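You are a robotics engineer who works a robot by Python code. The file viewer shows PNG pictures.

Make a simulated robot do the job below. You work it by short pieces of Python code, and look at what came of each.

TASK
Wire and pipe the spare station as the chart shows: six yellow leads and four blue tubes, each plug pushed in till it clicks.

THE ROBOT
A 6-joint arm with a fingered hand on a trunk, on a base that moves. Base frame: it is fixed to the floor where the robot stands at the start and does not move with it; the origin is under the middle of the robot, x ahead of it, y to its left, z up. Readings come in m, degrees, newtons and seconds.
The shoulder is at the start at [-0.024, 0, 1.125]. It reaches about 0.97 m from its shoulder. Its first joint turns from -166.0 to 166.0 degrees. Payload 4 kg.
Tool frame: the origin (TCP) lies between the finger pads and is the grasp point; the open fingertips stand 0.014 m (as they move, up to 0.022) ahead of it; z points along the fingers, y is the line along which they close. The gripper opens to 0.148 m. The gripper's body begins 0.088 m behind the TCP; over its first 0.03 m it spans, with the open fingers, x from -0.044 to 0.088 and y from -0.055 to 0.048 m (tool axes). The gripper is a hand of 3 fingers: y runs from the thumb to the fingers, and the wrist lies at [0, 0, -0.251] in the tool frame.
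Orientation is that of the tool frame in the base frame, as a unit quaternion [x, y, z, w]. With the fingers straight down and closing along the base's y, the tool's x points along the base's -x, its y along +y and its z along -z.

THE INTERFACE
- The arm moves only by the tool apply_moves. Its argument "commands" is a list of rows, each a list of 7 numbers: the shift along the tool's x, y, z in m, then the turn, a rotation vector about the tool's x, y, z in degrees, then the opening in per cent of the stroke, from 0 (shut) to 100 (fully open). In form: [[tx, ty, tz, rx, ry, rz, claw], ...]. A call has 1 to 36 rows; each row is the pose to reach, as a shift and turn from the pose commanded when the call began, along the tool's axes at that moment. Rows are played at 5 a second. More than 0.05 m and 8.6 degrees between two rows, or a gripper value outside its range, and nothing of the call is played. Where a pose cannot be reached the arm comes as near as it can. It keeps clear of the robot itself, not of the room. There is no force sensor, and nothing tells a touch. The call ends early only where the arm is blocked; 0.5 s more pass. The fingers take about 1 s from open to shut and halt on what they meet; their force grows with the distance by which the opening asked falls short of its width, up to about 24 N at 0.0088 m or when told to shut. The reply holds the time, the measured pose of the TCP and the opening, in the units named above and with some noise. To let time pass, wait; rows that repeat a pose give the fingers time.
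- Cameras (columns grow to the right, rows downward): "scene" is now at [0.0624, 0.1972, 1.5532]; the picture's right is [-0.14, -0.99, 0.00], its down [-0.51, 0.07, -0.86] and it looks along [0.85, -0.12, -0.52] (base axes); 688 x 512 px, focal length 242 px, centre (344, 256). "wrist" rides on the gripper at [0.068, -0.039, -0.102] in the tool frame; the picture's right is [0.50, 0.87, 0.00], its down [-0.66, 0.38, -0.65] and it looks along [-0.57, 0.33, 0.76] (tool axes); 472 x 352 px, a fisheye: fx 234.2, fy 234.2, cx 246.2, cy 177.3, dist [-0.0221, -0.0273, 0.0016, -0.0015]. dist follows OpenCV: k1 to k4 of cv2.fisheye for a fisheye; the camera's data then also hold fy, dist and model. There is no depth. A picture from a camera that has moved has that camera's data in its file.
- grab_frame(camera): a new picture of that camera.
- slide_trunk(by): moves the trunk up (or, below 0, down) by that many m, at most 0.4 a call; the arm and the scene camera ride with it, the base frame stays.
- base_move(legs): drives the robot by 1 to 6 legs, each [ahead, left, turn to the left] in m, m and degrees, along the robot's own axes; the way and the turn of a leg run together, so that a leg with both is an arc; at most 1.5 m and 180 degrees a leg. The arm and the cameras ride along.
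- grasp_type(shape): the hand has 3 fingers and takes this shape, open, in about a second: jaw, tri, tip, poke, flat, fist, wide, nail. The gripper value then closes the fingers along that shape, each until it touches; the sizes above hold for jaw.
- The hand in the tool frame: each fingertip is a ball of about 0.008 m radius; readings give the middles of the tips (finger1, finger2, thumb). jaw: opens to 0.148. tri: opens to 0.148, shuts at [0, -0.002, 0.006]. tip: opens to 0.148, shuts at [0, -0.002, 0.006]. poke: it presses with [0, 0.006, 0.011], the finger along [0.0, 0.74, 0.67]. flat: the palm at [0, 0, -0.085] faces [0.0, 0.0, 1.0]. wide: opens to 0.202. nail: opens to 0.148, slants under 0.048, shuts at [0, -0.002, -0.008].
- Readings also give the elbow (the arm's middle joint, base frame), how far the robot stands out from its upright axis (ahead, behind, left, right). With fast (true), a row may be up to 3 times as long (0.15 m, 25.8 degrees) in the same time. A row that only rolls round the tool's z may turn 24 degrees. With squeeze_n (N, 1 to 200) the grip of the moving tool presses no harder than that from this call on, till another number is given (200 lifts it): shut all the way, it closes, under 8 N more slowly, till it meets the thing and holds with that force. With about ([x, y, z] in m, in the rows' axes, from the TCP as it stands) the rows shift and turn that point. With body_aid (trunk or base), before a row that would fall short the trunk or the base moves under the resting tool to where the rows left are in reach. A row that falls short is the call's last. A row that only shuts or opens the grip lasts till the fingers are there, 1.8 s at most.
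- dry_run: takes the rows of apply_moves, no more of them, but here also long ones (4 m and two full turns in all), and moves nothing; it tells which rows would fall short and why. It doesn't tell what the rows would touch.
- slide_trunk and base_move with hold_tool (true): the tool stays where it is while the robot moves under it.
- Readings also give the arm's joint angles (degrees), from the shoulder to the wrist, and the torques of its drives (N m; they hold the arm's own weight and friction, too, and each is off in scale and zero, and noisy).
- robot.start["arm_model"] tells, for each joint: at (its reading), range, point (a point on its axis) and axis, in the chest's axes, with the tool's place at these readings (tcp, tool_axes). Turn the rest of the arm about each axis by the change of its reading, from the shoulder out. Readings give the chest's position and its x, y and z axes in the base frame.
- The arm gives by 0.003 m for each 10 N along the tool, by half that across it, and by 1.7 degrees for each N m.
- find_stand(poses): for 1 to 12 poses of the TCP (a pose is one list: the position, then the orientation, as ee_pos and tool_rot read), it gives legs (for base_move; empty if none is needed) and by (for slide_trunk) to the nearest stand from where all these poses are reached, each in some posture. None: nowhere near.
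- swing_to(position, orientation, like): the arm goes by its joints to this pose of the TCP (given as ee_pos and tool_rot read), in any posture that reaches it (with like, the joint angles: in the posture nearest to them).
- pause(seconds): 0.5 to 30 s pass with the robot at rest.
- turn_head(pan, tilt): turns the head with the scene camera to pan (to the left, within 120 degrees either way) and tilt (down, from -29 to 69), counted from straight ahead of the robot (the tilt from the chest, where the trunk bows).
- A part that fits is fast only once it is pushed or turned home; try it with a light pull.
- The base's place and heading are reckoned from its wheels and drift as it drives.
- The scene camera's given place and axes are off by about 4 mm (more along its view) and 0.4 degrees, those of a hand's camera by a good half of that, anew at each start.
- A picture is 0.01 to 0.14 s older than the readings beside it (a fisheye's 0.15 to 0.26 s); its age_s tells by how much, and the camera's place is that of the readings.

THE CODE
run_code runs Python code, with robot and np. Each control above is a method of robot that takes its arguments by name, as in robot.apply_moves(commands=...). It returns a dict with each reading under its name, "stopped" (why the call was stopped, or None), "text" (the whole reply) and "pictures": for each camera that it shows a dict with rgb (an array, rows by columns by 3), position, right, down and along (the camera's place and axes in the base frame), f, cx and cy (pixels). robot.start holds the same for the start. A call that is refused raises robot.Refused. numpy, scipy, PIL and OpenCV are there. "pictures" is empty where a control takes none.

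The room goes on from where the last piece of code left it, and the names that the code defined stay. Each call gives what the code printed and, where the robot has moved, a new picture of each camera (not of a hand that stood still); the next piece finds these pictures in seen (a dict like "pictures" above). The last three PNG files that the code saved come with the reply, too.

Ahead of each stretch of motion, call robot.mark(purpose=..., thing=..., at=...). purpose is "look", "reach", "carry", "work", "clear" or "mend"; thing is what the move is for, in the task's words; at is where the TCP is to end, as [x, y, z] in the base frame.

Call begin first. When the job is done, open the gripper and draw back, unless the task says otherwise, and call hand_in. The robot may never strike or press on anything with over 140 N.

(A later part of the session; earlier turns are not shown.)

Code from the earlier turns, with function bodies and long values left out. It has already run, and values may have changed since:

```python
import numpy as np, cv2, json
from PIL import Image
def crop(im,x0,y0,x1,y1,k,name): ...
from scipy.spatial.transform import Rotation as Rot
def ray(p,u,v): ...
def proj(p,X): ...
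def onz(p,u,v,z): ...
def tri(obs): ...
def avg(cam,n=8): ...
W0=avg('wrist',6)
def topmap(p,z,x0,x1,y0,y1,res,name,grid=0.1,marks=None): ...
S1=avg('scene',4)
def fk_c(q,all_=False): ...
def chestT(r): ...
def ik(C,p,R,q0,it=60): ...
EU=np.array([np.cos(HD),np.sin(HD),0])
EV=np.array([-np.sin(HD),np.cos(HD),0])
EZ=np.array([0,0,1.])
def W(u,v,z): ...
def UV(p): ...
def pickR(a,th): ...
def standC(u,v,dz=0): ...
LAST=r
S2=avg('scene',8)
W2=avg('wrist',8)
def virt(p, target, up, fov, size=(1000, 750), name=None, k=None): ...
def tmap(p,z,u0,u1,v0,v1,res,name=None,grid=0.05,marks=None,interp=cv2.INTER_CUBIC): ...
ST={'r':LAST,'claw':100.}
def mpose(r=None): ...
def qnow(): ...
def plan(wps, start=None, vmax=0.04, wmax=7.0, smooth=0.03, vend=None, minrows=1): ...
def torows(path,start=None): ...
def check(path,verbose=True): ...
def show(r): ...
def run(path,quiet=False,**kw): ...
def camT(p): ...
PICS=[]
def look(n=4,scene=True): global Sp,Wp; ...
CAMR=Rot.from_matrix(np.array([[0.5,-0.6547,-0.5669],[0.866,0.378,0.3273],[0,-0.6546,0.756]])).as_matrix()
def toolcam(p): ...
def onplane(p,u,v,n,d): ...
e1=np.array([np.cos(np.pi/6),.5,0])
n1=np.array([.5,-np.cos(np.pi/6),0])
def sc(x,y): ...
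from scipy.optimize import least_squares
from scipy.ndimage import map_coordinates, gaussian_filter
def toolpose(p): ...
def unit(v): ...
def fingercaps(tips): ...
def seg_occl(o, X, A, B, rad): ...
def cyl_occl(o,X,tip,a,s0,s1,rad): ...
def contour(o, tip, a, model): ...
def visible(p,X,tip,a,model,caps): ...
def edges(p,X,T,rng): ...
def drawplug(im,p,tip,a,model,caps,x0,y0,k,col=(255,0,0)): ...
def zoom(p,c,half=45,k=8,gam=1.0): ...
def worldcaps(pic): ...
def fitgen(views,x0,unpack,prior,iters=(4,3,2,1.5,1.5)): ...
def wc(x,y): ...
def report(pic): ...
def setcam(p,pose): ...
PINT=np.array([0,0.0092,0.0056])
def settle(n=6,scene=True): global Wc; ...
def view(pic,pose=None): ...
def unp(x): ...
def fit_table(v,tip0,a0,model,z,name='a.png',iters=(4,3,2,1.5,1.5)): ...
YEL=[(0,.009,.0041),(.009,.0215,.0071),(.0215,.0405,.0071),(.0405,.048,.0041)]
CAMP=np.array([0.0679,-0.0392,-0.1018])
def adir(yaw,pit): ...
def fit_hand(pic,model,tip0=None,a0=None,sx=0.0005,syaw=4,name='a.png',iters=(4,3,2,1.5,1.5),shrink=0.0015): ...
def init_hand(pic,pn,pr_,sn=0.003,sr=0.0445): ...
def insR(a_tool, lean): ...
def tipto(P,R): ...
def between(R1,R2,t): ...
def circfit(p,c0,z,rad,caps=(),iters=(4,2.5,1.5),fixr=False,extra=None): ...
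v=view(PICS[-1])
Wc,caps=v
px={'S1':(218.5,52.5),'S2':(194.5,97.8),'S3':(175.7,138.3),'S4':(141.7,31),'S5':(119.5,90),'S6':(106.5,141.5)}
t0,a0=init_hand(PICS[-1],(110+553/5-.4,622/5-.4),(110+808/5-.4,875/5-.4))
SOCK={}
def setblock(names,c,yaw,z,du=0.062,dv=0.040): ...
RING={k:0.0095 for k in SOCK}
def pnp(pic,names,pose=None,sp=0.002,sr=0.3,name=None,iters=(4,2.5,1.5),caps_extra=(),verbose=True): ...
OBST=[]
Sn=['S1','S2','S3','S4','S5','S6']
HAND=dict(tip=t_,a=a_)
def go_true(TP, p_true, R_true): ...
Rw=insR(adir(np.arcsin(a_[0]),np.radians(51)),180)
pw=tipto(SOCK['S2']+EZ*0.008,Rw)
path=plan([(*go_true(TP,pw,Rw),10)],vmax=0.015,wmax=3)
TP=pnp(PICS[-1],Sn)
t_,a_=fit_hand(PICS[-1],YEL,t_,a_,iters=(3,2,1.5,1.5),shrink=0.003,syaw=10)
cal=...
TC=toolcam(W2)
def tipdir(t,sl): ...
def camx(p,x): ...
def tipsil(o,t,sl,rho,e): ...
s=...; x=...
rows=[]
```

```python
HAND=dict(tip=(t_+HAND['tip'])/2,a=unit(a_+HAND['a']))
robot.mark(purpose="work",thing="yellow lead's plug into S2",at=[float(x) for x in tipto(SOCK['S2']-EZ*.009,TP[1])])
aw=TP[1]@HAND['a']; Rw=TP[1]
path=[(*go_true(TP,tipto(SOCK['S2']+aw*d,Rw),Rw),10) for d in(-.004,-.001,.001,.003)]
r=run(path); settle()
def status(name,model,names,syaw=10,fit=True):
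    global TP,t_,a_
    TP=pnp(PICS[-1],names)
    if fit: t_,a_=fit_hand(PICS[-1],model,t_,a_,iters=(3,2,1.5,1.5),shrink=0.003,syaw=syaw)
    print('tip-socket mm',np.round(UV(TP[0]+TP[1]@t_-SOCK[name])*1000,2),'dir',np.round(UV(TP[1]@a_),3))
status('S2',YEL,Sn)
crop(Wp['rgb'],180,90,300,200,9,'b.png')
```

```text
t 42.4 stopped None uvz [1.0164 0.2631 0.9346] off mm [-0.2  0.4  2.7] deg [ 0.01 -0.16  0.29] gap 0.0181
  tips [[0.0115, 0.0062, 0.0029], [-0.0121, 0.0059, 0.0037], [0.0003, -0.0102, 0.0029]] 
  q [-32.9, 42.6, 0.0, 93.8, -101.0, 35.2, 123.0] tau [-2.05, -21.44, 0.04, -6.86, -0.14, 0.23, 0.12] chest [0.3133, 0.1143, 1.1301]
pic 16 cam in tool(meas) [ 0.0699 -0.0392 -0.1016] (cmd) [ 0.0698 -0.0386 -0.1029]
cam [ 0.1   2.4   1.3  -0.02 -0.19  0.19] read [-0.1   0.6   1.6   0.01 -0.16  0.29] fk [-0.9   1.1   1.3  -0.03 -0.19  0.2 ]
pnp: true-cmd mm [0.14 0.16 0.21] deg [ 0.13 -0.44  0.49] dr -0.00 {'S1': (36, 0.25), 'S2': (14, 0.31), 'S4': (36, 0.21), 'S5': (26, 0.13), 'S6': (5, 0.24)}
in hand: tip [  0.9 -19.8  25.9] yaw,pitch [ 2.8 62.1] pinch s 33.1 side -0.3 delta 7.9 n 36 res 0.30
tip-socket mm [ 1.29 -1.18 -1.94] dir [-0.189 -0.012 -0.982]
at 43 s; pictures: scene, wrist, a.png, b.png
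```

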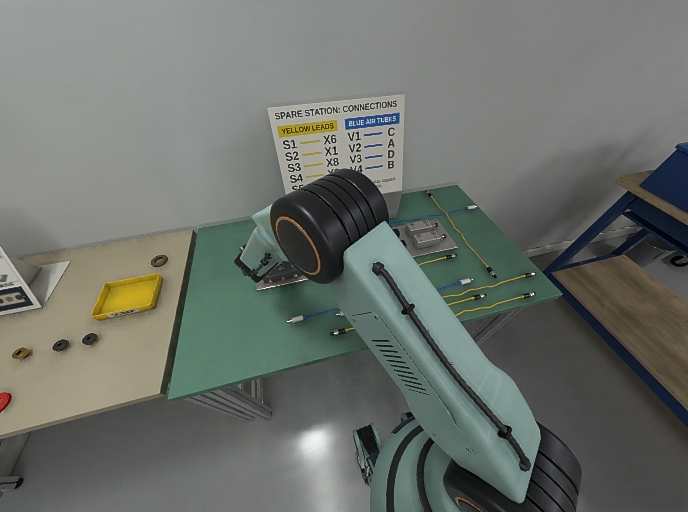

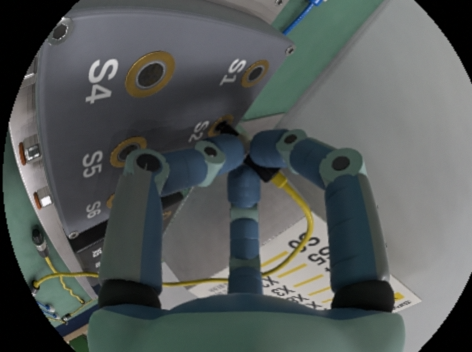

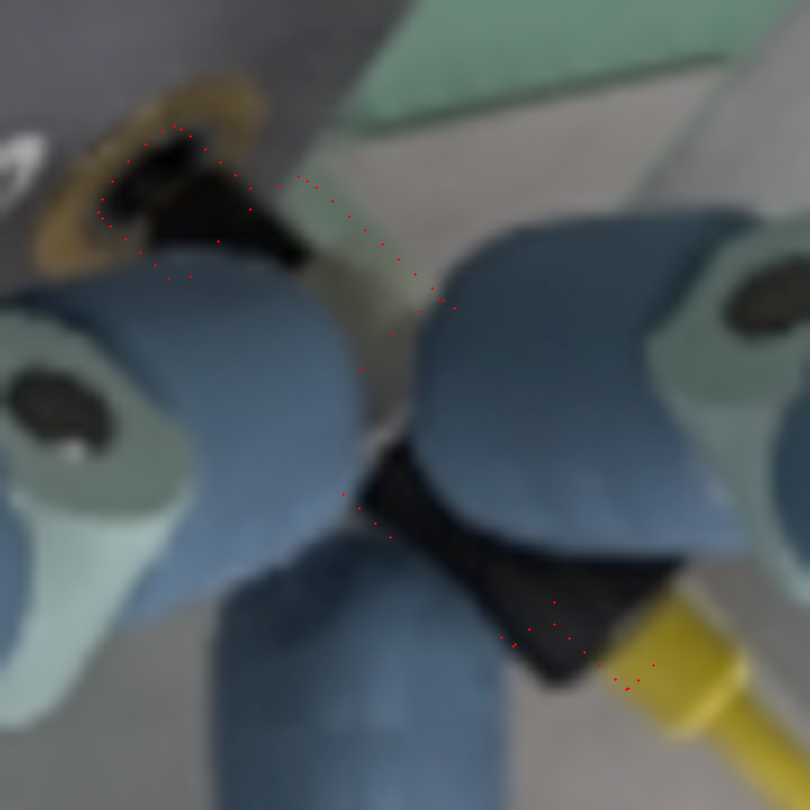

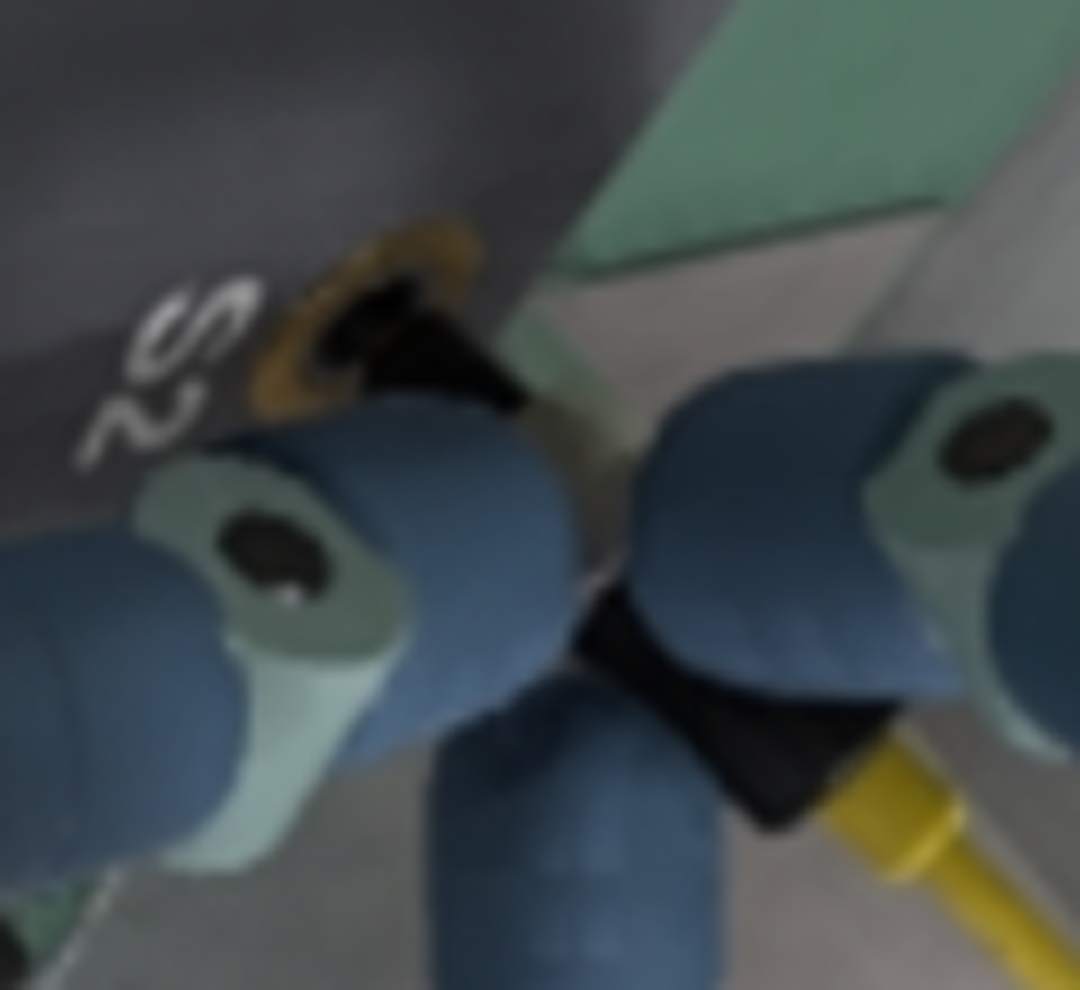

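```python
def wc9(x,y): return (180+(x+.5)/9-.5,90+(y+.5)/9-.5)
t0,a0=init_hand(PICS[-1],wc9(412,360),wc9(893,808)); print(t0,a0)
for sx in(0.0005,0.01):
    tt,aa=fit_hand(PICS[-1],YEL,t0,a0,sx=sx,iters=(2,1.5,1.5),shrink=0.003,syaw=10,name='a.png' if sx<.001 else None)
    print('tip-socket mm',np.round(UV(TP[0]+TP[1]@tt-SOCK['S2'])*1000,2),'dir',np.round(UV(TP[1]@aa),3))
    if sx<.001: t_,a_=tt,aa
Wt=setcam(Wp,TP)
print('view dir',np.round(UV(unit(SOCK['S2']-Wt['position'])),3))
V_=virt(Wt,SOCK['S2']+EZ*.012,EZ,28,(900,900))
im=(255*(V_['rgb']/255.)**.55).astype(np.uint8); Image.fromarray(im).save('b.png')
```

```text
[ 0.00244469 -0.01839267  0.02255852] [ 0.09226593 -0.89699254  0.43230936]
in hand: tip [  3.4 -18.6  19.3] yaw,pitch [ 7.1 69.8] pinch s 28.6 side 0.3 delta 6.5 n 37 res 0.18
tip-socket mm [-2.84  2.04  2.86] dir [-0.308  0.075 -0.948]
in hand: tip [  5.2 -20.7  16.9] yaw,pitch [ 4.8 66.4] pinch s 30.0 side 3.3 delta 1.9 n 37 res 0.30
tip-socket mm [-5.81  4.11  2.62] dir [-0.258  0.029 -0.966]
view dir [ 0.723 -0.564 -0.399]
at 43 s; pictures: a.png, b.png
```

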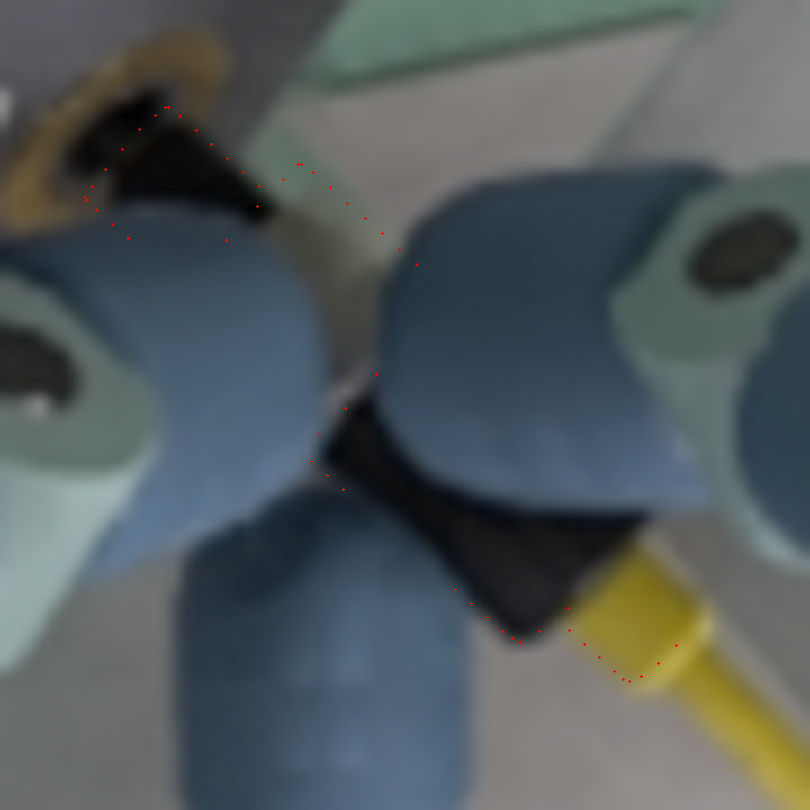

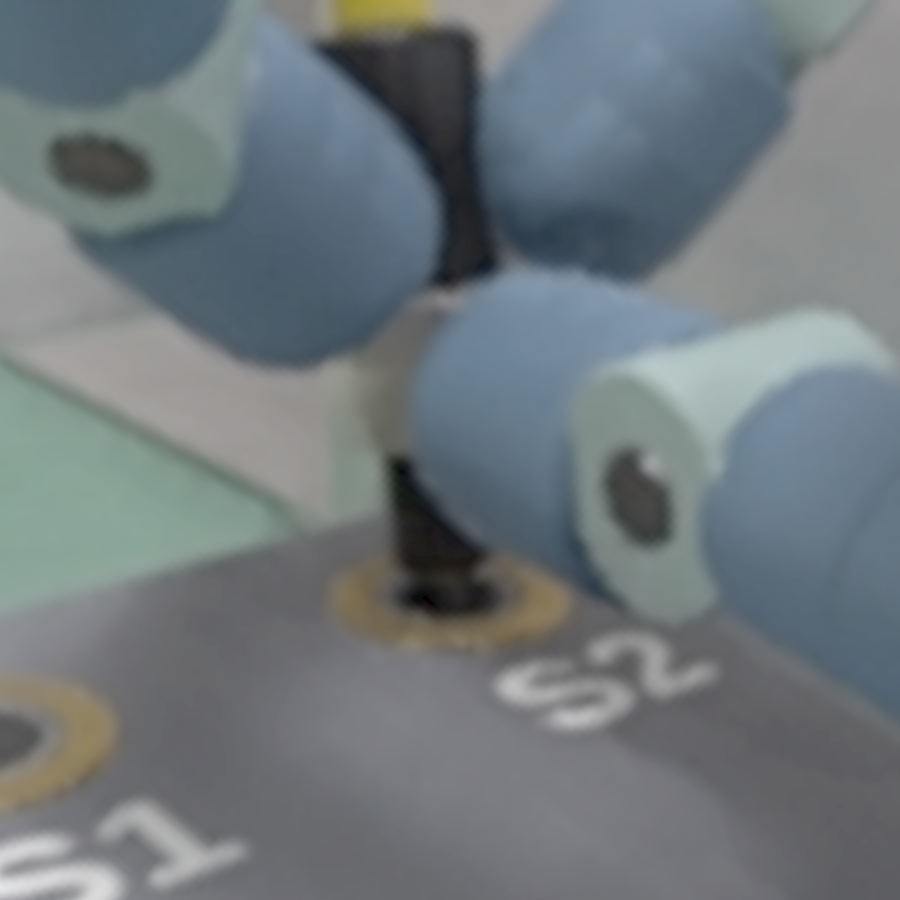

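```python
def fit_hand2(pic,model,tip0,a0,extra=None,sx=0.0005,syaw=6,name='a.png',iters=(2,1.5,1.5),shrink=0.003,scale=1.0,x_off=0.0):
    p=toolcam(pic['W']); p.pop('_f',None); tips=np.array(pic['r']['fingertips'])
    caps=[(A,B,rad-shrink*(i%3==0)) for i,(A,B,rad) in enumerate(fingercaps(tips))]
    mid=(tips[0]+tips[1])/2; ax=unit(tips[0]-tips[1]); model=[(s0*scale,s1*scale,r_*scale) for s0,s1,r_ in model]
    unp=lambda x:(x[:3],adir(x[3]*30,x[4]*30),model)
    x0=np.r_[tip0,np.arcsin(a0[0])/30,np.arctan2(-a0[1],a0[2])/30]
    def pr(x):
        t,a_,_=unp(x); s=(t-mid)@a_; c=t-a_*s-mid
        return np.r_[(x-x0)/0.01,(c@ax-x_off)/sx,np.degrees(a_@ax)/syaw,extra(t,a_) if extra else []]
    x,n,e=fitgen([(p,caps)],x0,unp,pr,iters=iters)
    t,a_,_=unp(x); s=(t-mid)@a_; c=t-a_*s-mid; nn=np.cross(a_,ax)
    print('in hand: tip',np.round(t*1000,1),'yaw,pitch',np.round(np.degrees(x[3:5]*30),1),'pinch s %.1f side %.1f delta %.1f'%(s*1000,c@ax*1000,c@nn*1000),'n',n,'res %.2f'%e)
    if name:
        im,xa,ya=zoom(p,proj(p,t-a_*.025),45,9,0.6); drawplug(im,p,t,a_,model,caps,xa,ya,9); Image.fromarray(im).save(name)
    return t,a_
def touch(t,a):
    aw=TP[1]@a; return [((TP[0]+TP[1]@t)[2]-0.0037*np.hypot(aw[0],aw[1])-SOCK['S2'][2])/0.0001]
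d=unit(t_-CAMP)
tt,aa=fit_hand2(PICS[-1],YEL,t_+d*.006,unit(a_+d*.2),extra=touch,syaw=20)
print('tip-socket mm',np.round(UV(TP[0]+TP[1]@tt-SOCK['S2'])*1000,2),'dir',np.round(UV(TP[1]@aa),3))
for i in(13,14,15):
    t0,a0=init_hand(PICS[i],*((wc(352,350),wc(608,635)) if i==13 else ((110+553/5-.4,622/5-.4),(110+808/5-.4,875/5-.4))))
    for sy in(.3,20): fit_hand2(PICS[i],YEL,t0,a0,syaw=sy,name=None if i!=15 else ('b.png' if sy<1 else 'c.png'))
```

```text
in hand: tip [  0.2 -17.2  25.3] yaw,pitch [ 0.9 58.8] pinch s 30.9 side 0.2 delta 6.9 n 20 res 0.12
tip-socket mm [ 2.39 -1.77  0.52] dir [-0.135 -0.052 -0.989]
in hand: tip [  0.1 -16.3  30.7] yaw,pitch [ 1.1 48.1] pinch s 33.7 side -0.2 delta 6.2 n 39 res 0.26
in hand: tip [ -2.2 -13.1  33.3] yaw,pitch [-2.7 41.6] pinch s 34.0 side -0.3 delta 6.4 n 49 res 0.17
in hand: tip [  1.  -20.3  27. ] yaw,pitch [ 1.7 57.1] pinch s 33.1 side 0.5 delta 6.1 n 46 res 0.19
in hand: tip [  2.5 -21.5  24.7] yaw,pitch [ 4.6 61.9] pinch s 32.5 side 0.4 delta 6.2 n 46 res 0.17
in hand: tip [ -0.5 -18.4  28.7] yaw,pitch [-0.6 53.7] pinch s 33.3 side 0.5 delta 7.0 n 42 res 0.20
in hand: tip [  2.3 -21.6  24.8] yaw,pitch [ 5.7 64.2] pinch s 32.7 side -0.2 delta 8.1 n 43 res 0.21
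at 43 s; pictures: a.png, b.png, c.png
```

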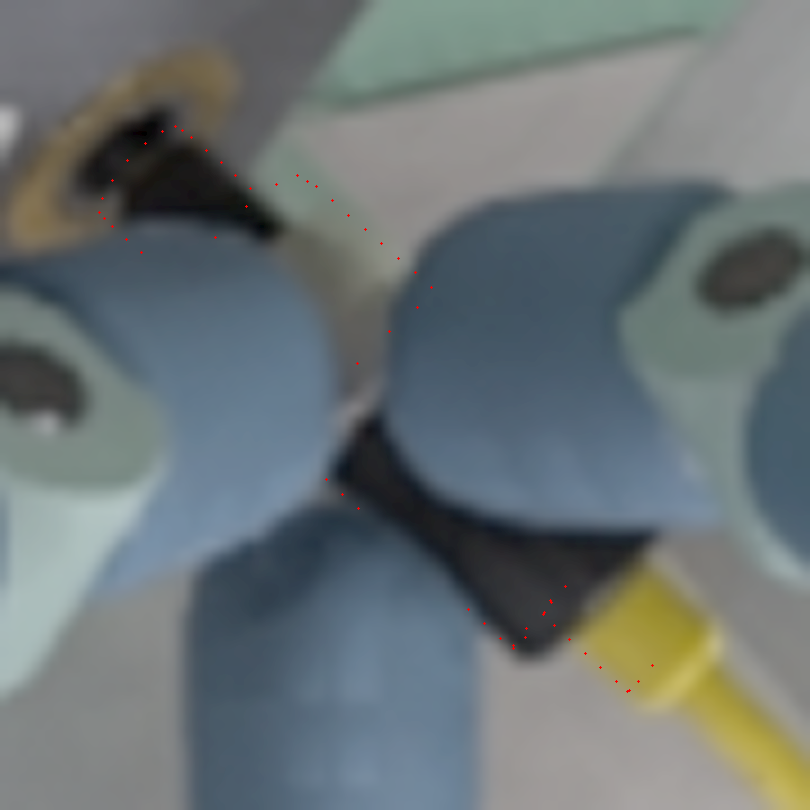

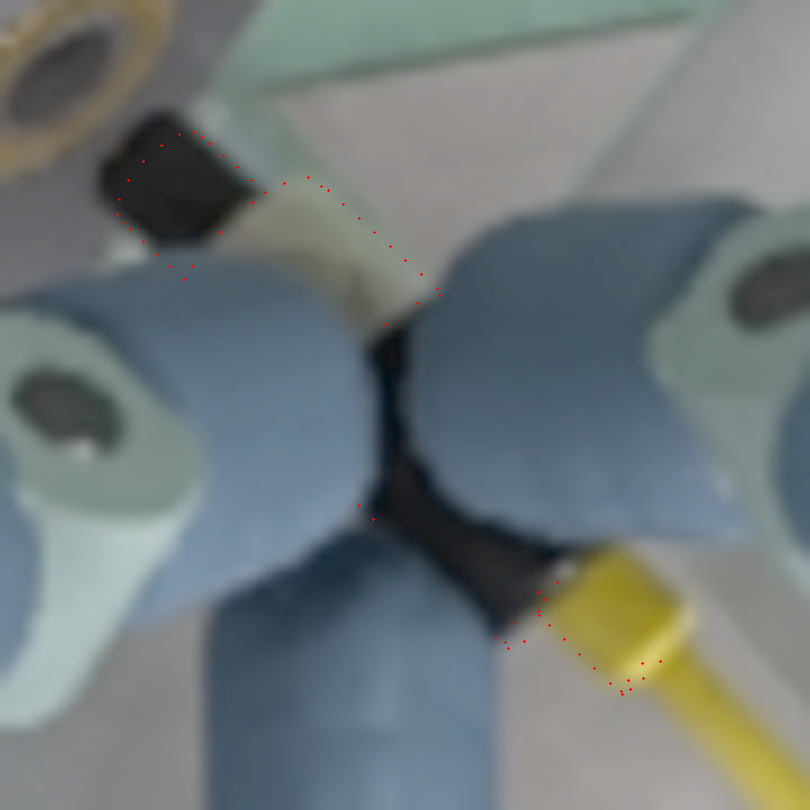

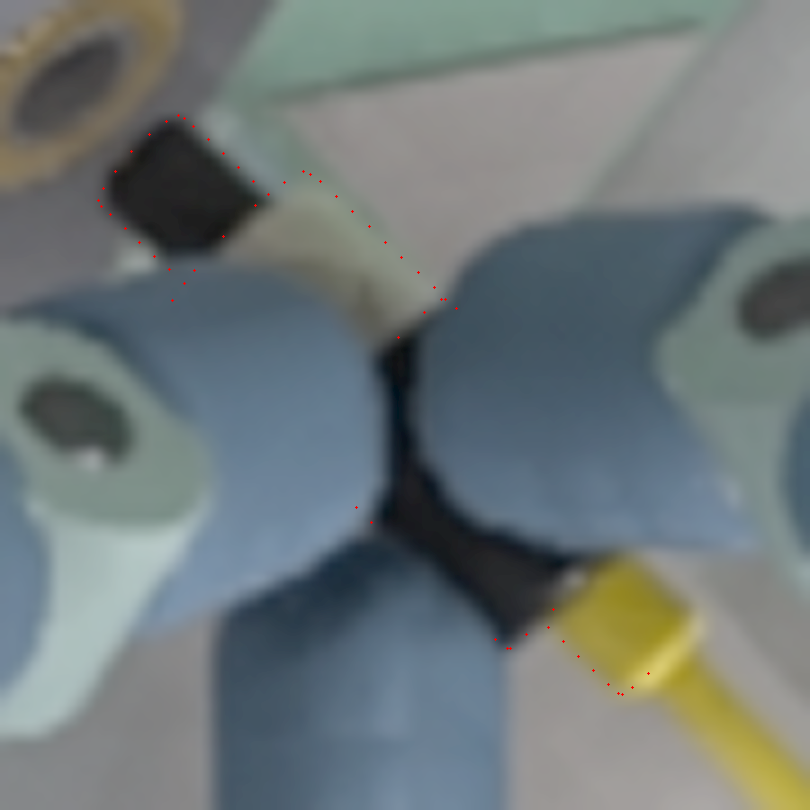

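```python
p0,R0=ST['cmd']; hv=unit(W(0.723,-0.564,0))
robot.mark(purpose="mend",thing="yellow lead's plug into S2",at=[float(x) for x in p0-hv*.004-EZ*.002])
path=[(p0+EZ*.003,R0,10),(p0+EZ*.005-hv*.002,R0,10),(p0+EZ*.004-hv*.004,R0,10),(p0+EZ*.001-hv*.004,R0,10),(p0-EZ*.001-hv*.004,R0,10)]
r=run(path); settle()
def upright(name,fn='b.png',fov=28,h=.012,gam=.55):
    Wt=setcam(Wp,TP); V_=virt(Wt,SOCK[name]+EZ*h,EZ,fov,(800,800))
    im=(255*(V_['rgb']/255.)**gam).astype(np.uint8); im=np.ascontiguousarray(im)
    for hh in(0,.005,.01,.02,.03,.04):
        u=proj(V_,SOCK[name]+EZ*hh); cv2.circle(im,(int(round(u[0])),int(round(u[1]))),2,(255,0,255),-1)
    if fn: Image.fromarray(im).save(fn)
    return V_,im
TP=pnp(PICS[-1],Sn); upright('S2');
```

```text
t 44.7 stopped None uvz [1.0132 0.2664 0.9316] off mm [-0.3  1.3  0.7] deg [-0.13 -0.13  0.22] gap 0.018
  tips [[0.0107, 0.0055, 0.0031], [-0.0124, 0.0056, 0.0025], [0.0003, -0.0102, 0.0029]] 
  q [-33.2, 42.6, 0.0, 94.1, -101.0, 35.4, 123.4] tau [-2.27, -22.85, -0.17, -6.65, -0.19, 0.58, 0.07] chest [0.3134, 0.1143, 1.1301]
pic 17 cam in tool(meas) [ 0.0676 -0.0393 -0.1029] (cmd) [ 0.0684 -0.0397 -0.1037]
cam [-1.4   1.1   1.2  -0.02 -0.21  0.18] read [-0.4   1.2   0.6  -0.13 -0.13  0.22] fk [-0.5   0.1   1.9  -0.04 -0.24  0.19]
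pnp: true-cmd mm [-0.06 -0.06  0.15] deg [ 0.07 -0.43  0.44] dr 0.05 {'S1': (36, 0.24), 'S2': (11, 0.44), 'S4': (36, 0.28), 'S5': (21, 0.14)}
at 45 s; pictures: scene, wrist, b.png
```

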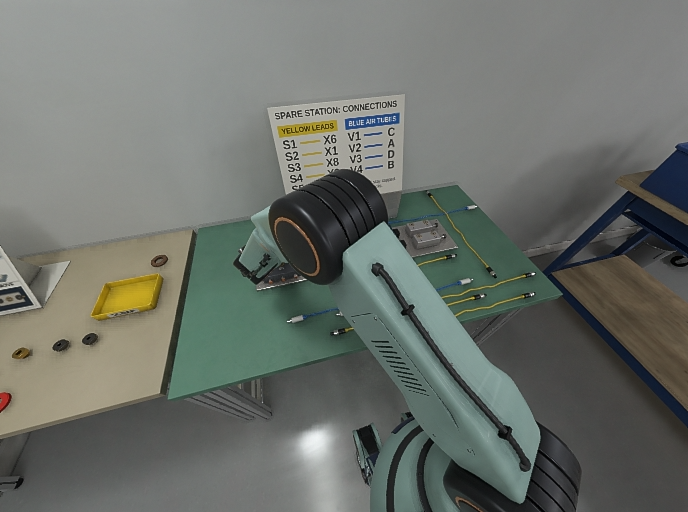

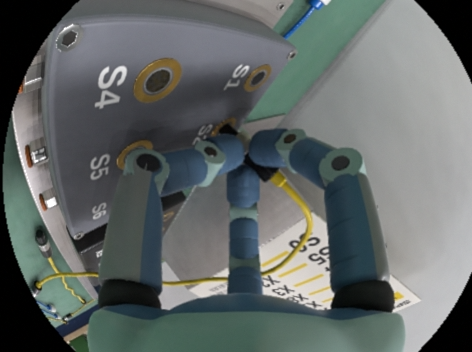

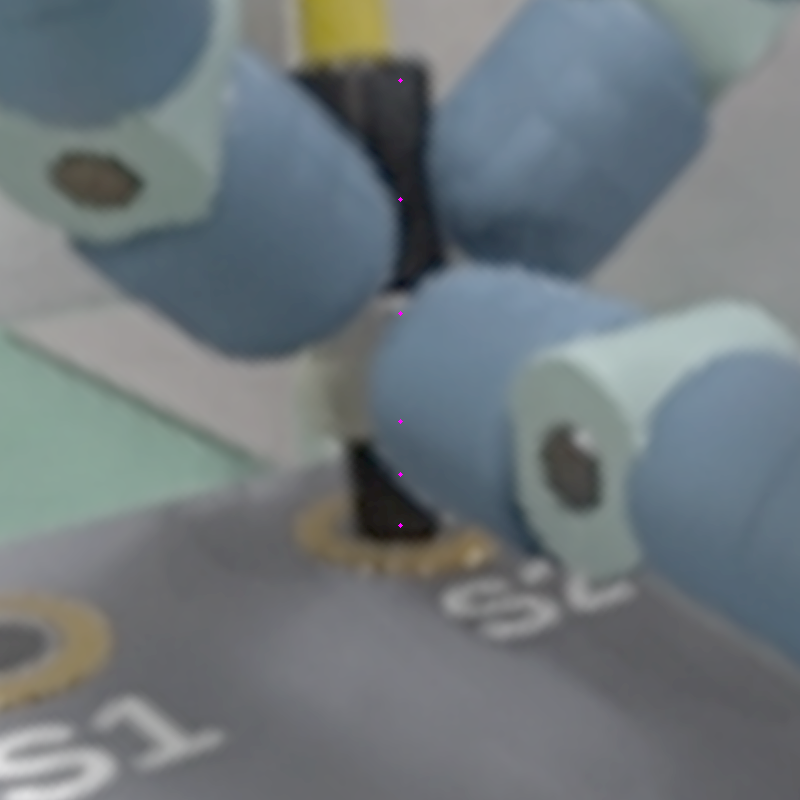

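```python
def v2w(V_,Wt,x,y): return tuple(proj(Wt,V_['position']+ray(V_,x,y)))
V_,_=upright('S2',None); Wt=setcam(Wp,TP)
t0,a0=init_hand(PICS[-1],v2w(V_,Wt,397,497),v2w(V_,Wt,345,22))
for sc_ in(1.0,1.025):
  for sy in(2,20):
    tt,aa=fit_hand2(PICS[-1],YEL,t0,a0,syaw=sy,scale=sc_,name='a.png')
    print(sc_,sy,'tip-socket mm',np.round(UV(TP[0]+TP[1]@tt-SOCK['S2'])*1000,2),'dir',np.round(UV(TP[1]@aa),3))
print([np.round(UV(TP[0]+TP[1]@np.array(t)-SOCK['S2'])*1000,1) for t in ST['r']['fingertips']])
upright('S2',fov=50,h=0.03);
```

```text
in hand: tip [  1. -17.  24.] yaw,pitch [ 4.  63.2] pinch s 29.7 side -0.0 delta 8.7 n 44 res 0.26
1.0 2 tip-socket mm [-1.76  1.35  0.34] dir [-0.205  0.008 -0.979]
in hand: tip [  1.4 -17.3  23.5] yaw,pitch [ 4.9 64.7] pinch s 29.6 side -0.1 delta 8.9 n 46 res 0.20
1.0 20 tip-socket mm [-2.35  1.78  0.4 ] dir [-0.23   0.027 -0.973]
in hand: tip [  0.4 -16.8  24.9] yaw,pitch [ 2.4 61.1] pinch s 30.2 side 0.2 delta 8.5 n 44 res 0.21
1.025 2 tip-socket mm [-0.99  0.67  0.01] dir [-0.172 -0.023 -0.985]
in hand: tip [  0.6 -16.9  24.7] yaw,pitch [ 3.  61.9] pinch s 30.1 side 0.0 delta 8.7 n 44 res 0.23
1.025 20 tip-socket mm [-1.21  0.86  0.02] dir [-0.185 -0.011 -0.983]
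[array([-2.9, 13.7, 30.1]), array([-5.4, -9.2, 32.4]), array([-13.9,   3.3,  18.8])]
at 45 s; pictures: a.png, b.png
```

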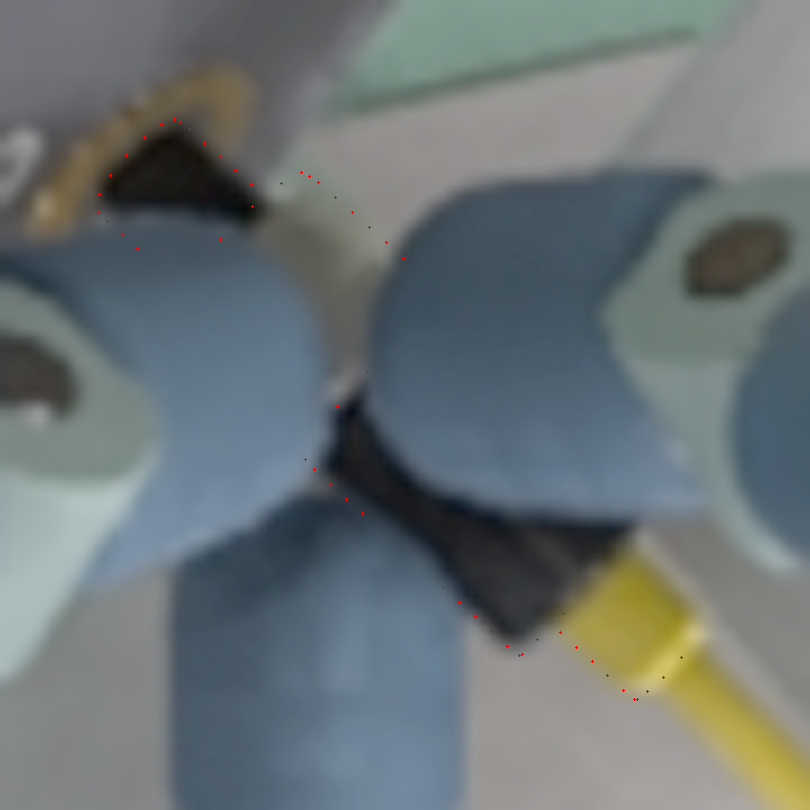

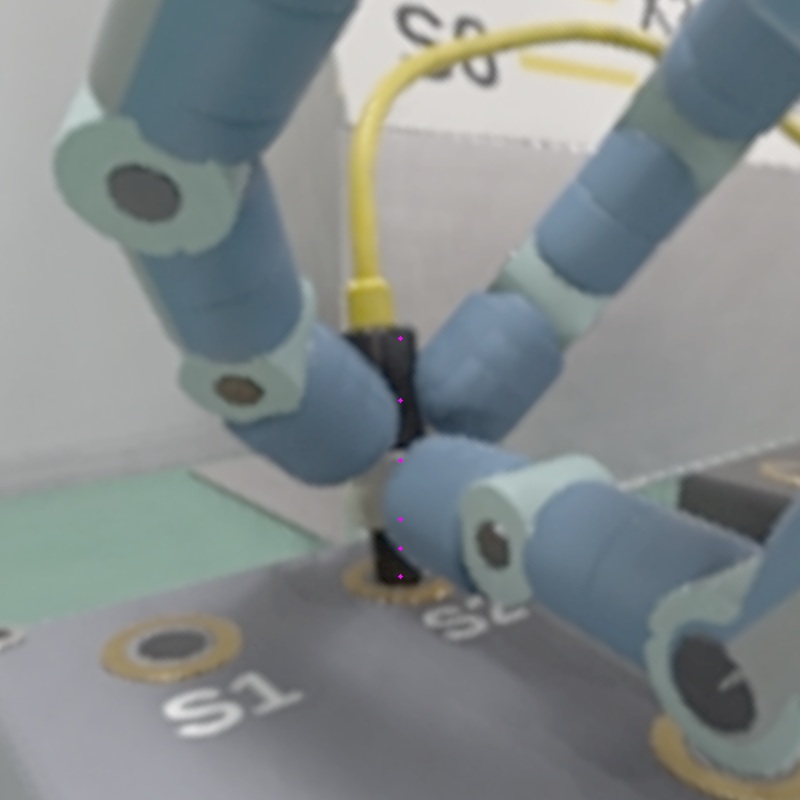

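```python
p0,R0=ST['cmd']; tips=np.array(ST['r']['fingertips']); mid=(tips[0]+tips[1])/2
P0=p0+R0@mid; dP=W(-.0059,-.001,-.0022); path=[]
robot.mark(purpose="work",thing="yellow lead's plug into S2",at=[float(x) for x in p0+dP])
for f in(.15,.4,.65,.87,1):
    R=Rot.from_rotvec(EV*np.radians(11)*f).as_matrix()@R0; path.append((P0+dP*f-R@mid,R,10))
print('tool z',np.round(UV(path[-1][1][:,2]),3))
r=run(path); settle()
TP=pnp(PICS[-1],Sn); upright('S2',fov=32,h=.018);
print([np.round(UV(TP[0]+TP[1]@np.array(t)-SOCK['S2'])*1000,1) for t in ST['r']['fingertips']])
```

```text
tool z [ 0.633 -0.13  -0.763]
t 46.4 stopped None uvz [1.0078 0.2646 0.9312] off mm [0.7 0.4 1.3] deg [-0.09  0.07  0.29] gap 0.018
  tips [[0.0107, 0.0055, 0.0031], [-0.0124, 0.0056, 0.0025], [0.0003, -0.0102, 0.0029]] 
  q [-31.9, 41.6, 0.0, 88.6, -72.2, 31.1, 93.3] tau [-1.64, -23.21, -0.01, -8.15, -0.1, 0.33, 0.03] chest [0.3135, 0.1143, 1.1301]
pic 18 cam in tool(meas) [ 0.0678 -0.0401 -0.1016] (cmd) [ 0.0681 -0.0385 -0.1026]
cam [0.4  0.6  0.9  0.02 0.03 0.21] read [0.6  0.5  1.3  0.03 0.21 0.05] fk [-0.5   1.2   1.5  -0.05  0.05  0.27]
pnp: true-cmd mm [0.29 0.05 0.54] deg [ 0.24 -0.17  0.33] dr 0.06 {'S1': (36, 0.23), 'S2': (18, 0.53), 'S4': (36, 0.16), 'S5': (33, 0.18)}
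[array([-8.7, 12.8, 28. ]), array([-10.7, -10.1,  30.8]), array([-21.6,   2.4,  19.1])]
at 47 s; pictures: scene, wrist, b.png
```

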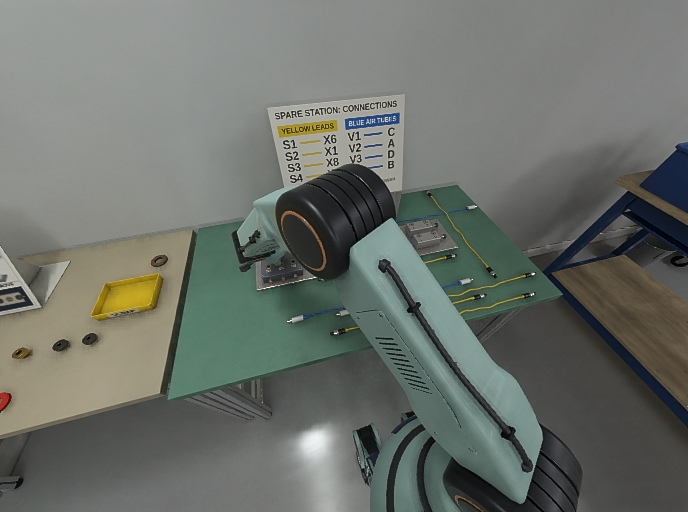

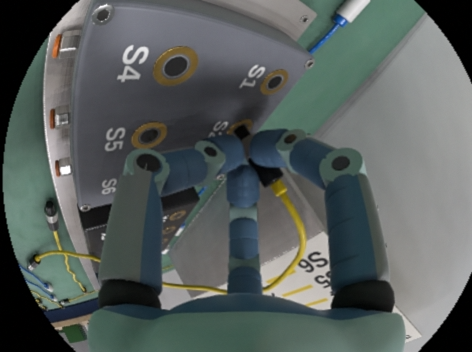

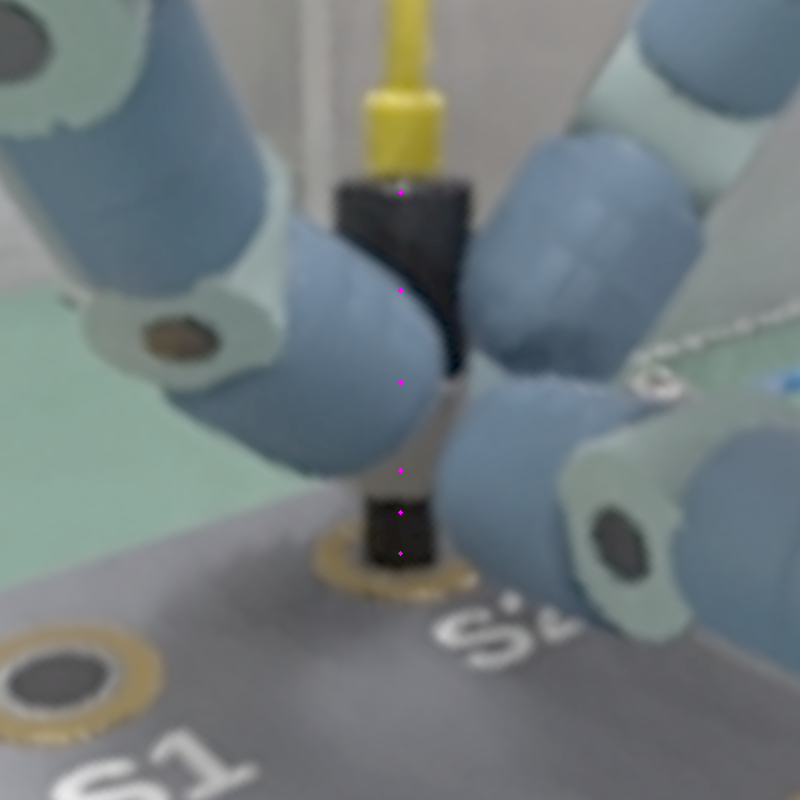

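```python
p0,R0=ST['cmd']
path=[(p0-EZ*d,R0,10) for d in(.001,.0025)]
r=run(path); settle(); show(ST['r'])
TP=pnp(PICS[-1],Sn); upright('S2',fov=32,h=.018);
print([np.round(UV(TP[0]+TP[1]@np.array(t)-SOCK['S2'])*1000,1) for t in ST['r']['fingertips']])
```

```text
t 47.8 stopped None uvz [1.006  0.2654 0.9277] off mm [-1.2  1.2  0.3] deg [0.03 0.21 0.05] gap 0.0161
  tips [[0.0059, 0.0037, 0.0029], [-0.0079, 0.0033, 0.0023], [0.0003, -0.0102, 0.0029]] 
  q [-31.9, 41.9, 0.0, 88.6, -72.6, 31.0, 93.9] tau [-2.19, -24.2, 0.06, -8.41, -0.32, 0.12, 0.13] chest [0.3134, 0.1143, 1.1301]
pic 19 cam in tool(meas) [ 0.0674 -0.0394 -0.1007] (cmd) [ 0.0685 -0.0397 -0.1019]
cam [-0.3   0.8  -0.4  -0.05  0.09  0.18] read [-1.    1.3   0.2   0.03  0.21  0.05] fk [-0.7   1.4   1.    0.03  0.08  0.18]
t 48.4 stopped None uvz [1.0061 0.2654 0.9276] off mm [-1.   1.3  0.2] deg [0.03 0.21 0.05] gap 0.0144
  tips [[0.0129, 0.0082, 0.0058], [-0.0126, 0.0075, 0.006], [0.0002, -0.0153, 0.0058]] 
  q [-31.9, 41.9, 0.0, 88.6, -72.6, 31.0, 93.9] tau [-2.1, -24.17, -0.32, -8.72, -0.22, 0.2, 0.05] chest [0.3134, 0.1144, 1.1301]
pnp: true-cmd mm [ 0.18  0.08 -0.02] deg [ 0.22 -0.07  0.38] dr 0.05 {'S1': (36, 0.13), 'S2': (21, 0.11), 'S3': (12, 0.14), 'S4': (36, 0.23), 'S5': (20, 0.18)}
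[array([-4.8, 14.7, 24.4]), array([ -7.1, -10.7,  26.3]), array([-23.8,   2. ,  10.6])]
at 48 s; pictures: scene, wrist, b.png
```

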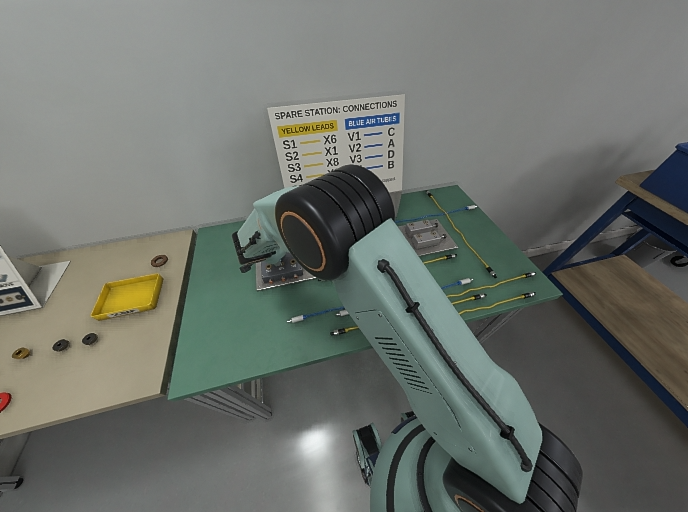

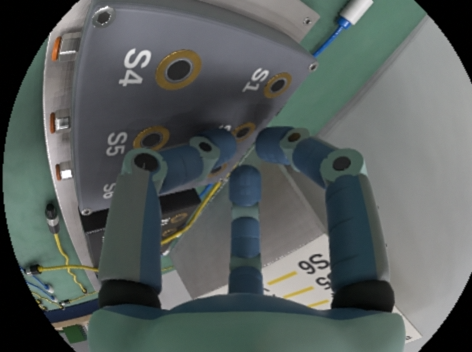

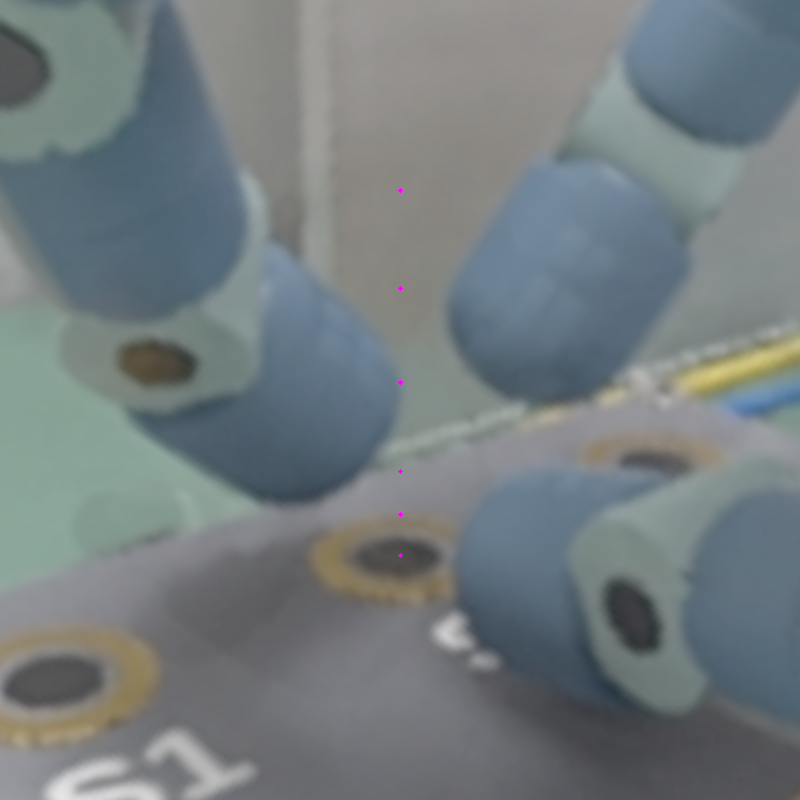

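```python
Wt=setcam(Wp,TP)
virt(Wt,W(.93,0.05,.87),EZ,75,(1200,900),'a.png')
crop(Sp['rgb'],220,200,420,350,6,'b.png')
```

```text
at 48 s; pictures: a.png, b.png
```

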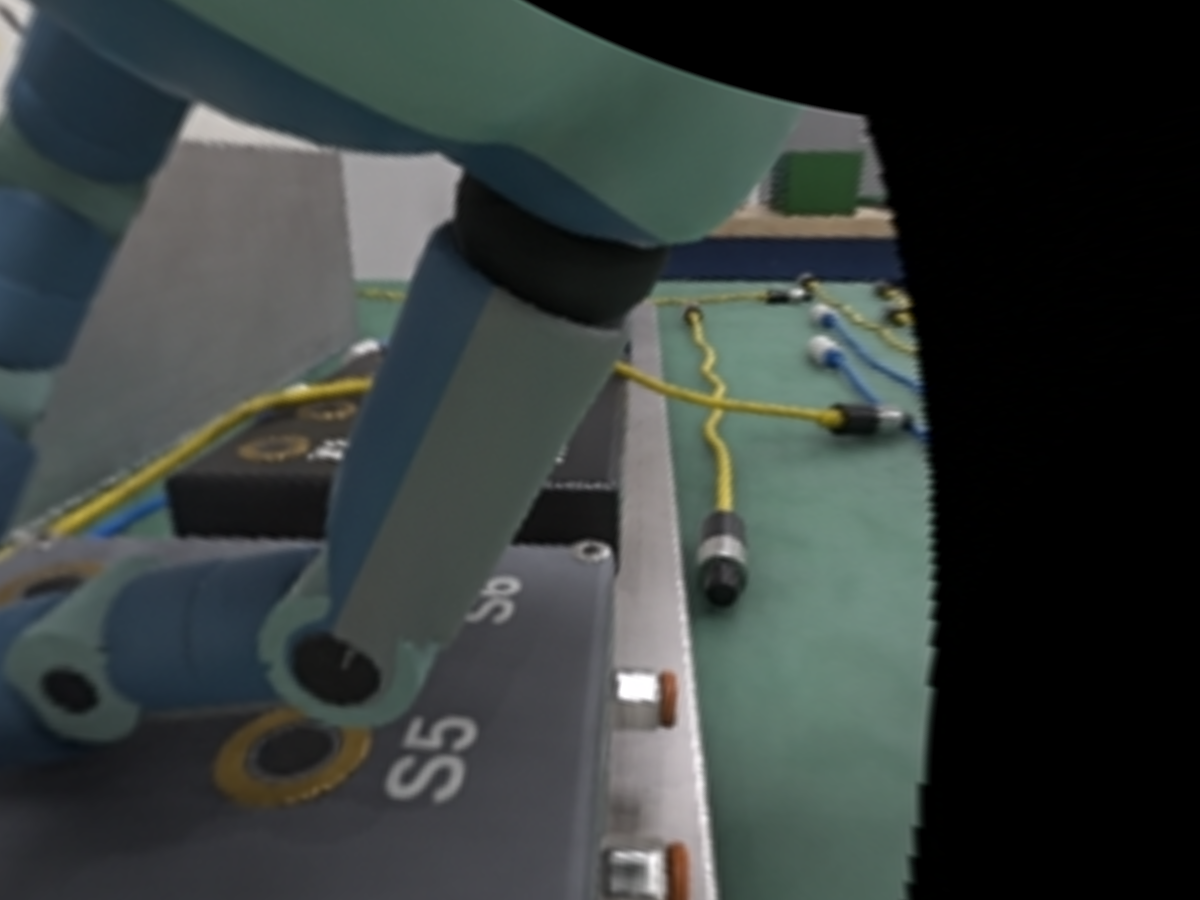

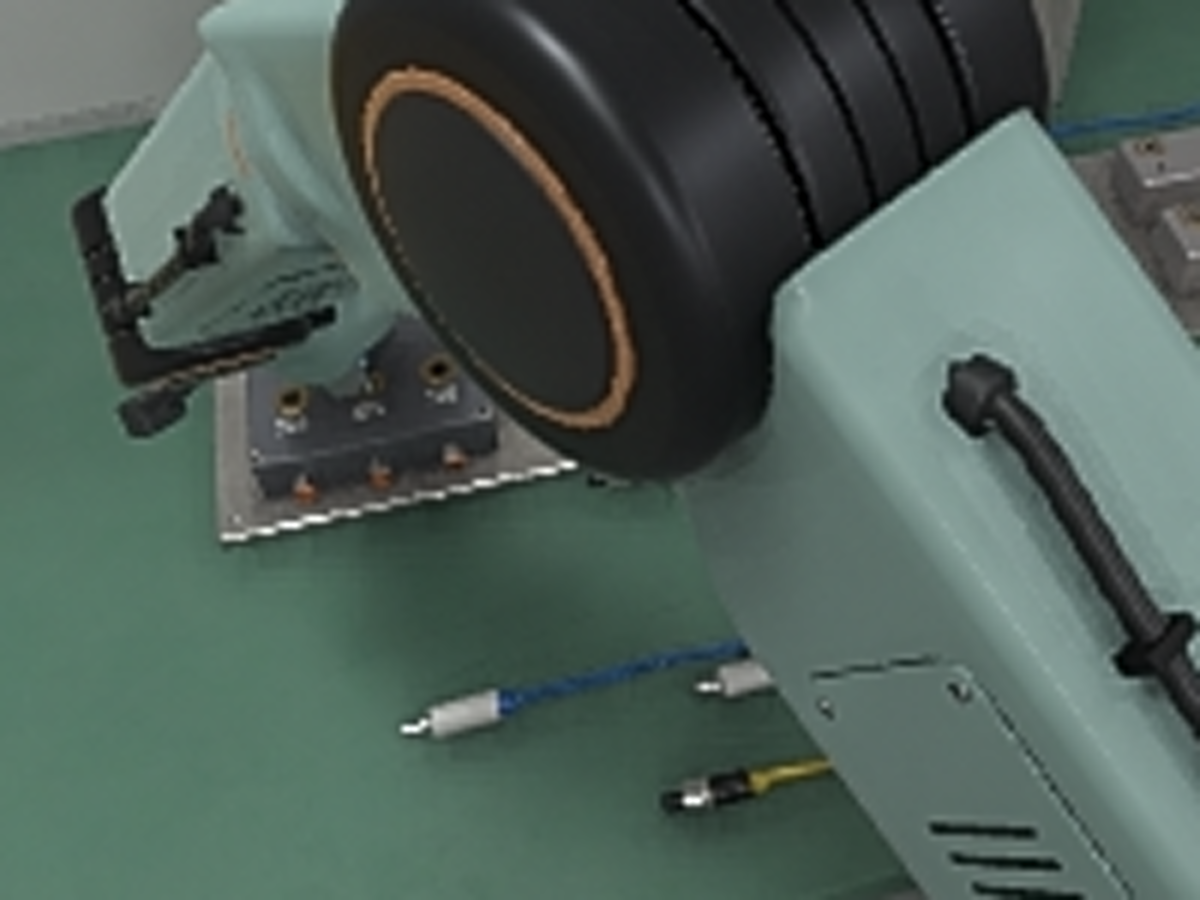

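```python
V_=virt(Wt,W(.93,0.05,.87),EZ,75,(1200,900))
for z in(.867,.871):
    print([np.round(UV(onz(V_,x,y,z)),3) for x,y in((908,421),(832,417),(720,403),(722,598),(722,515))])
def allik(p,R,C=None):
    C=chestT(ST['r']) if C is None else C; sols=[]
    for q4 in(-120,-40,40,120):
        for q5 in(-60,60):
            for q6 in(-120,0,120):
                q,e=ik(C,p,R,[0,35,95,q4,q5,q6],40)
                if e<2e-4 and not any(np.abs(q-s).max()<2 for s in sols): sols.append(q)
    return [np.round(s) for s in sols]
Rz120=Rot.from_rotvec([0,0,np.radians(120)]).as_matrix()
for ang in(165,180,195):
    a=W(np.cos(np.radians(ang)),np.sin(np.radians(ang)),0); R=pickR(a,50)
    print(ang,'thumb top',allik(W(.81,.04,.88),R),'f1 top',allik(W(.81,.04,.88),R@Rz120.T))
print((R@Rz120.T@e1).round(2))
```

```text
[array([ 0.791, -0.005,  0.867]), array([ 0.824, -0.009,  0.867]), array([ 0.874, -0.031,  0.867]), array([0.893, 0.159, 0.867]), array([0.887, 0.105, 0.867])]
[array([0.796, 0.009, 0.871]), array([0.828, 0.004, 0.871]), array([ 0.876, -0.017,  0.871]), array([0.894, 0.166, 0.871]), array([0.888, 0.114, 0.871])]
165 thumb top [array([ 1., 57., 69., 11., 96., 10.])] f1 top [array([   1.,   57.,   69.,   11.,   96., -110.])]
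180 thumb top [array([-4., 58., 66.,  2., 98.,  3.])] f1 top [array([  -4.,   58.,   66.,    2.,   98., -117.])]
195 thumb top [array([-8., 58., 66., -6., 98., -5.])] f1 top [array([  -8.,   58.,   66.,   -6.,   98., -125.])]
[-0.53 -0.37  0.77]
at 48 s; pictures: none, as the robot has not moved
```

```python
for nm,a_1,b_1 in(('TL',(134.5,93),(267,107)),('TR',(259,72.5),(404.5,94)),('BL',(185.5,187),(289.3,209.6)),('foot L',(197,208),(296,234.5))):
    X,rr=tri([(S1,*a_1),(S2,*b_1)]); print(nm,np.round(UV(X),3),rr)
def armpts(p,R,q0=None):
    C=chestT(ST['r']); q,e=ik(C,p,R,qnow() if q0 is None else q0); T,J=fk_c(q,True)
    return q,[UV(C[:3,:3]@o+C[:3,3]) for o,a in J]
ang=np.radians(175); a=W(np.cos(ang),np.sin(ang),0); Rp=pickR(a,48)
pin=W(.794,.002,.869)-a*.034
pre=pin-Rp@PINT+EZ*.04-a*.03
p0,R0=ST['cmd']
wps=[(p0+EZ*.06-EU*.03,between(R0,Rp,.05),15),(pre+EZ*.09+EV*.07+EU*.02,between(R0,Rp,.75),24),(pre,Rp,24)]
path=plan(wps,vmax=0.04,wmax=7.5); qs,es=check(path)
for (p,R,c),q in list(zip(path,qs))[::3]+[(path[-1],qs[-1])]: print(np.round(UV(p),3),'wrist',np.round(UV(p-R[:,2]*.251),3),np.round(q))
```

```text
TL [1.284 0.199 1.255] [array([-0.7,  0.3]), array([ 0.7, -0.3])]
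TR [ 1.259 -0.235  1.261] [array([ 0.1, -0.4]), array([-0.2,  0.4])]
BL [1.153 0.201 0.963] [array([ 0.2, -0.1]), array([-0.3,  0.1])]
foot L [1.077 0.198 0.908] [array([ 0.8, -0.4]), array([-0.9,  0.3])]
rows 15 max err 0.0 end q [  1.  60.  53.   3. 107.   3.] min [-33.  30.  53. -69.  32.   3.] max [  1.  60.  91.   3. 107.  90.] max step [ 3.  6.  5. 16.  8. 16.]
[1.    0.264 0.941] wrist [0.845 0.296 1.136] [-32.  40.  89. -69.  32.  90.]
[0.957 0.224 0.992] wrist [0.86  0.25  1.222] [-28.  31.  90. -31.  39.  52.]
[0.921 0.154 1.   ] wrist [0.917 0.168 1.25 ] [-18.  31.  83.  -7.  59.  24.]
[0.884 0.083 1.008] wrist [0.974 0.084 1.242] [-8. 37. 72.  2. 84. 12.]
[0.861 0.017 0.945] wrist [1.028 0.004 1.133] [ -1.  54.  59.   3. 101.   5.]
[ 0.856 -0.003  0.92 ] wrist [ 1.042 -0.02   1.088] [  1.  60.  53.   3. 107.   3.]
at 48 s; pictures: none, as the robot has not moved
```

```python
robot.mark(purpose="mend",thing="the yellow lead that slipped, by its other plug",at=[float(x) for x in pre])
r=run(path); settle()
crop(Sp['rgb'],220,180,500,360,5,'b.png')
tmap(Wc,.867,.70,.92,-.14,.16,.0003,'a.png',grid=.02);
```

```text
t 51.9 stopped None uvz [ 0.8555 -0.0036  0.9191] off mm [-0.3 -0.2 -0.5] deg [-0.01 -0.28  0.  ] gap 0.0353
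  tips [[0.0217, 0.0131, 0.0057], [-0.0221, 0.0131, 0.0056], [-0.0002, -0.0261, 0.0065]] 
  q [1.5, 60.0, 0.0, 53.2, 2.7, 106.9, 2.9] tau [0.41, -26.66, -0.29, -8.63, 0.18, 1.18, 0.0] chest [0.3133, 0.1144, 1.1301]
pic 20 cam in tool(meas) [ 0.0697 -0.0413 -0.1015] (cmd) [ 0.0694 -0.0416 -0.1011]
cam [-1.8   1.8   1.1   0.07 -0.14 -0.01] read [-0.2  -0.1  -0.3   0.08 -0.23 -0.04] fk [-0.8  -0.4   1.   -0.04 -0.14  0.03]
at 52 s; pictures: scene, wrist, b.png, a.png
```

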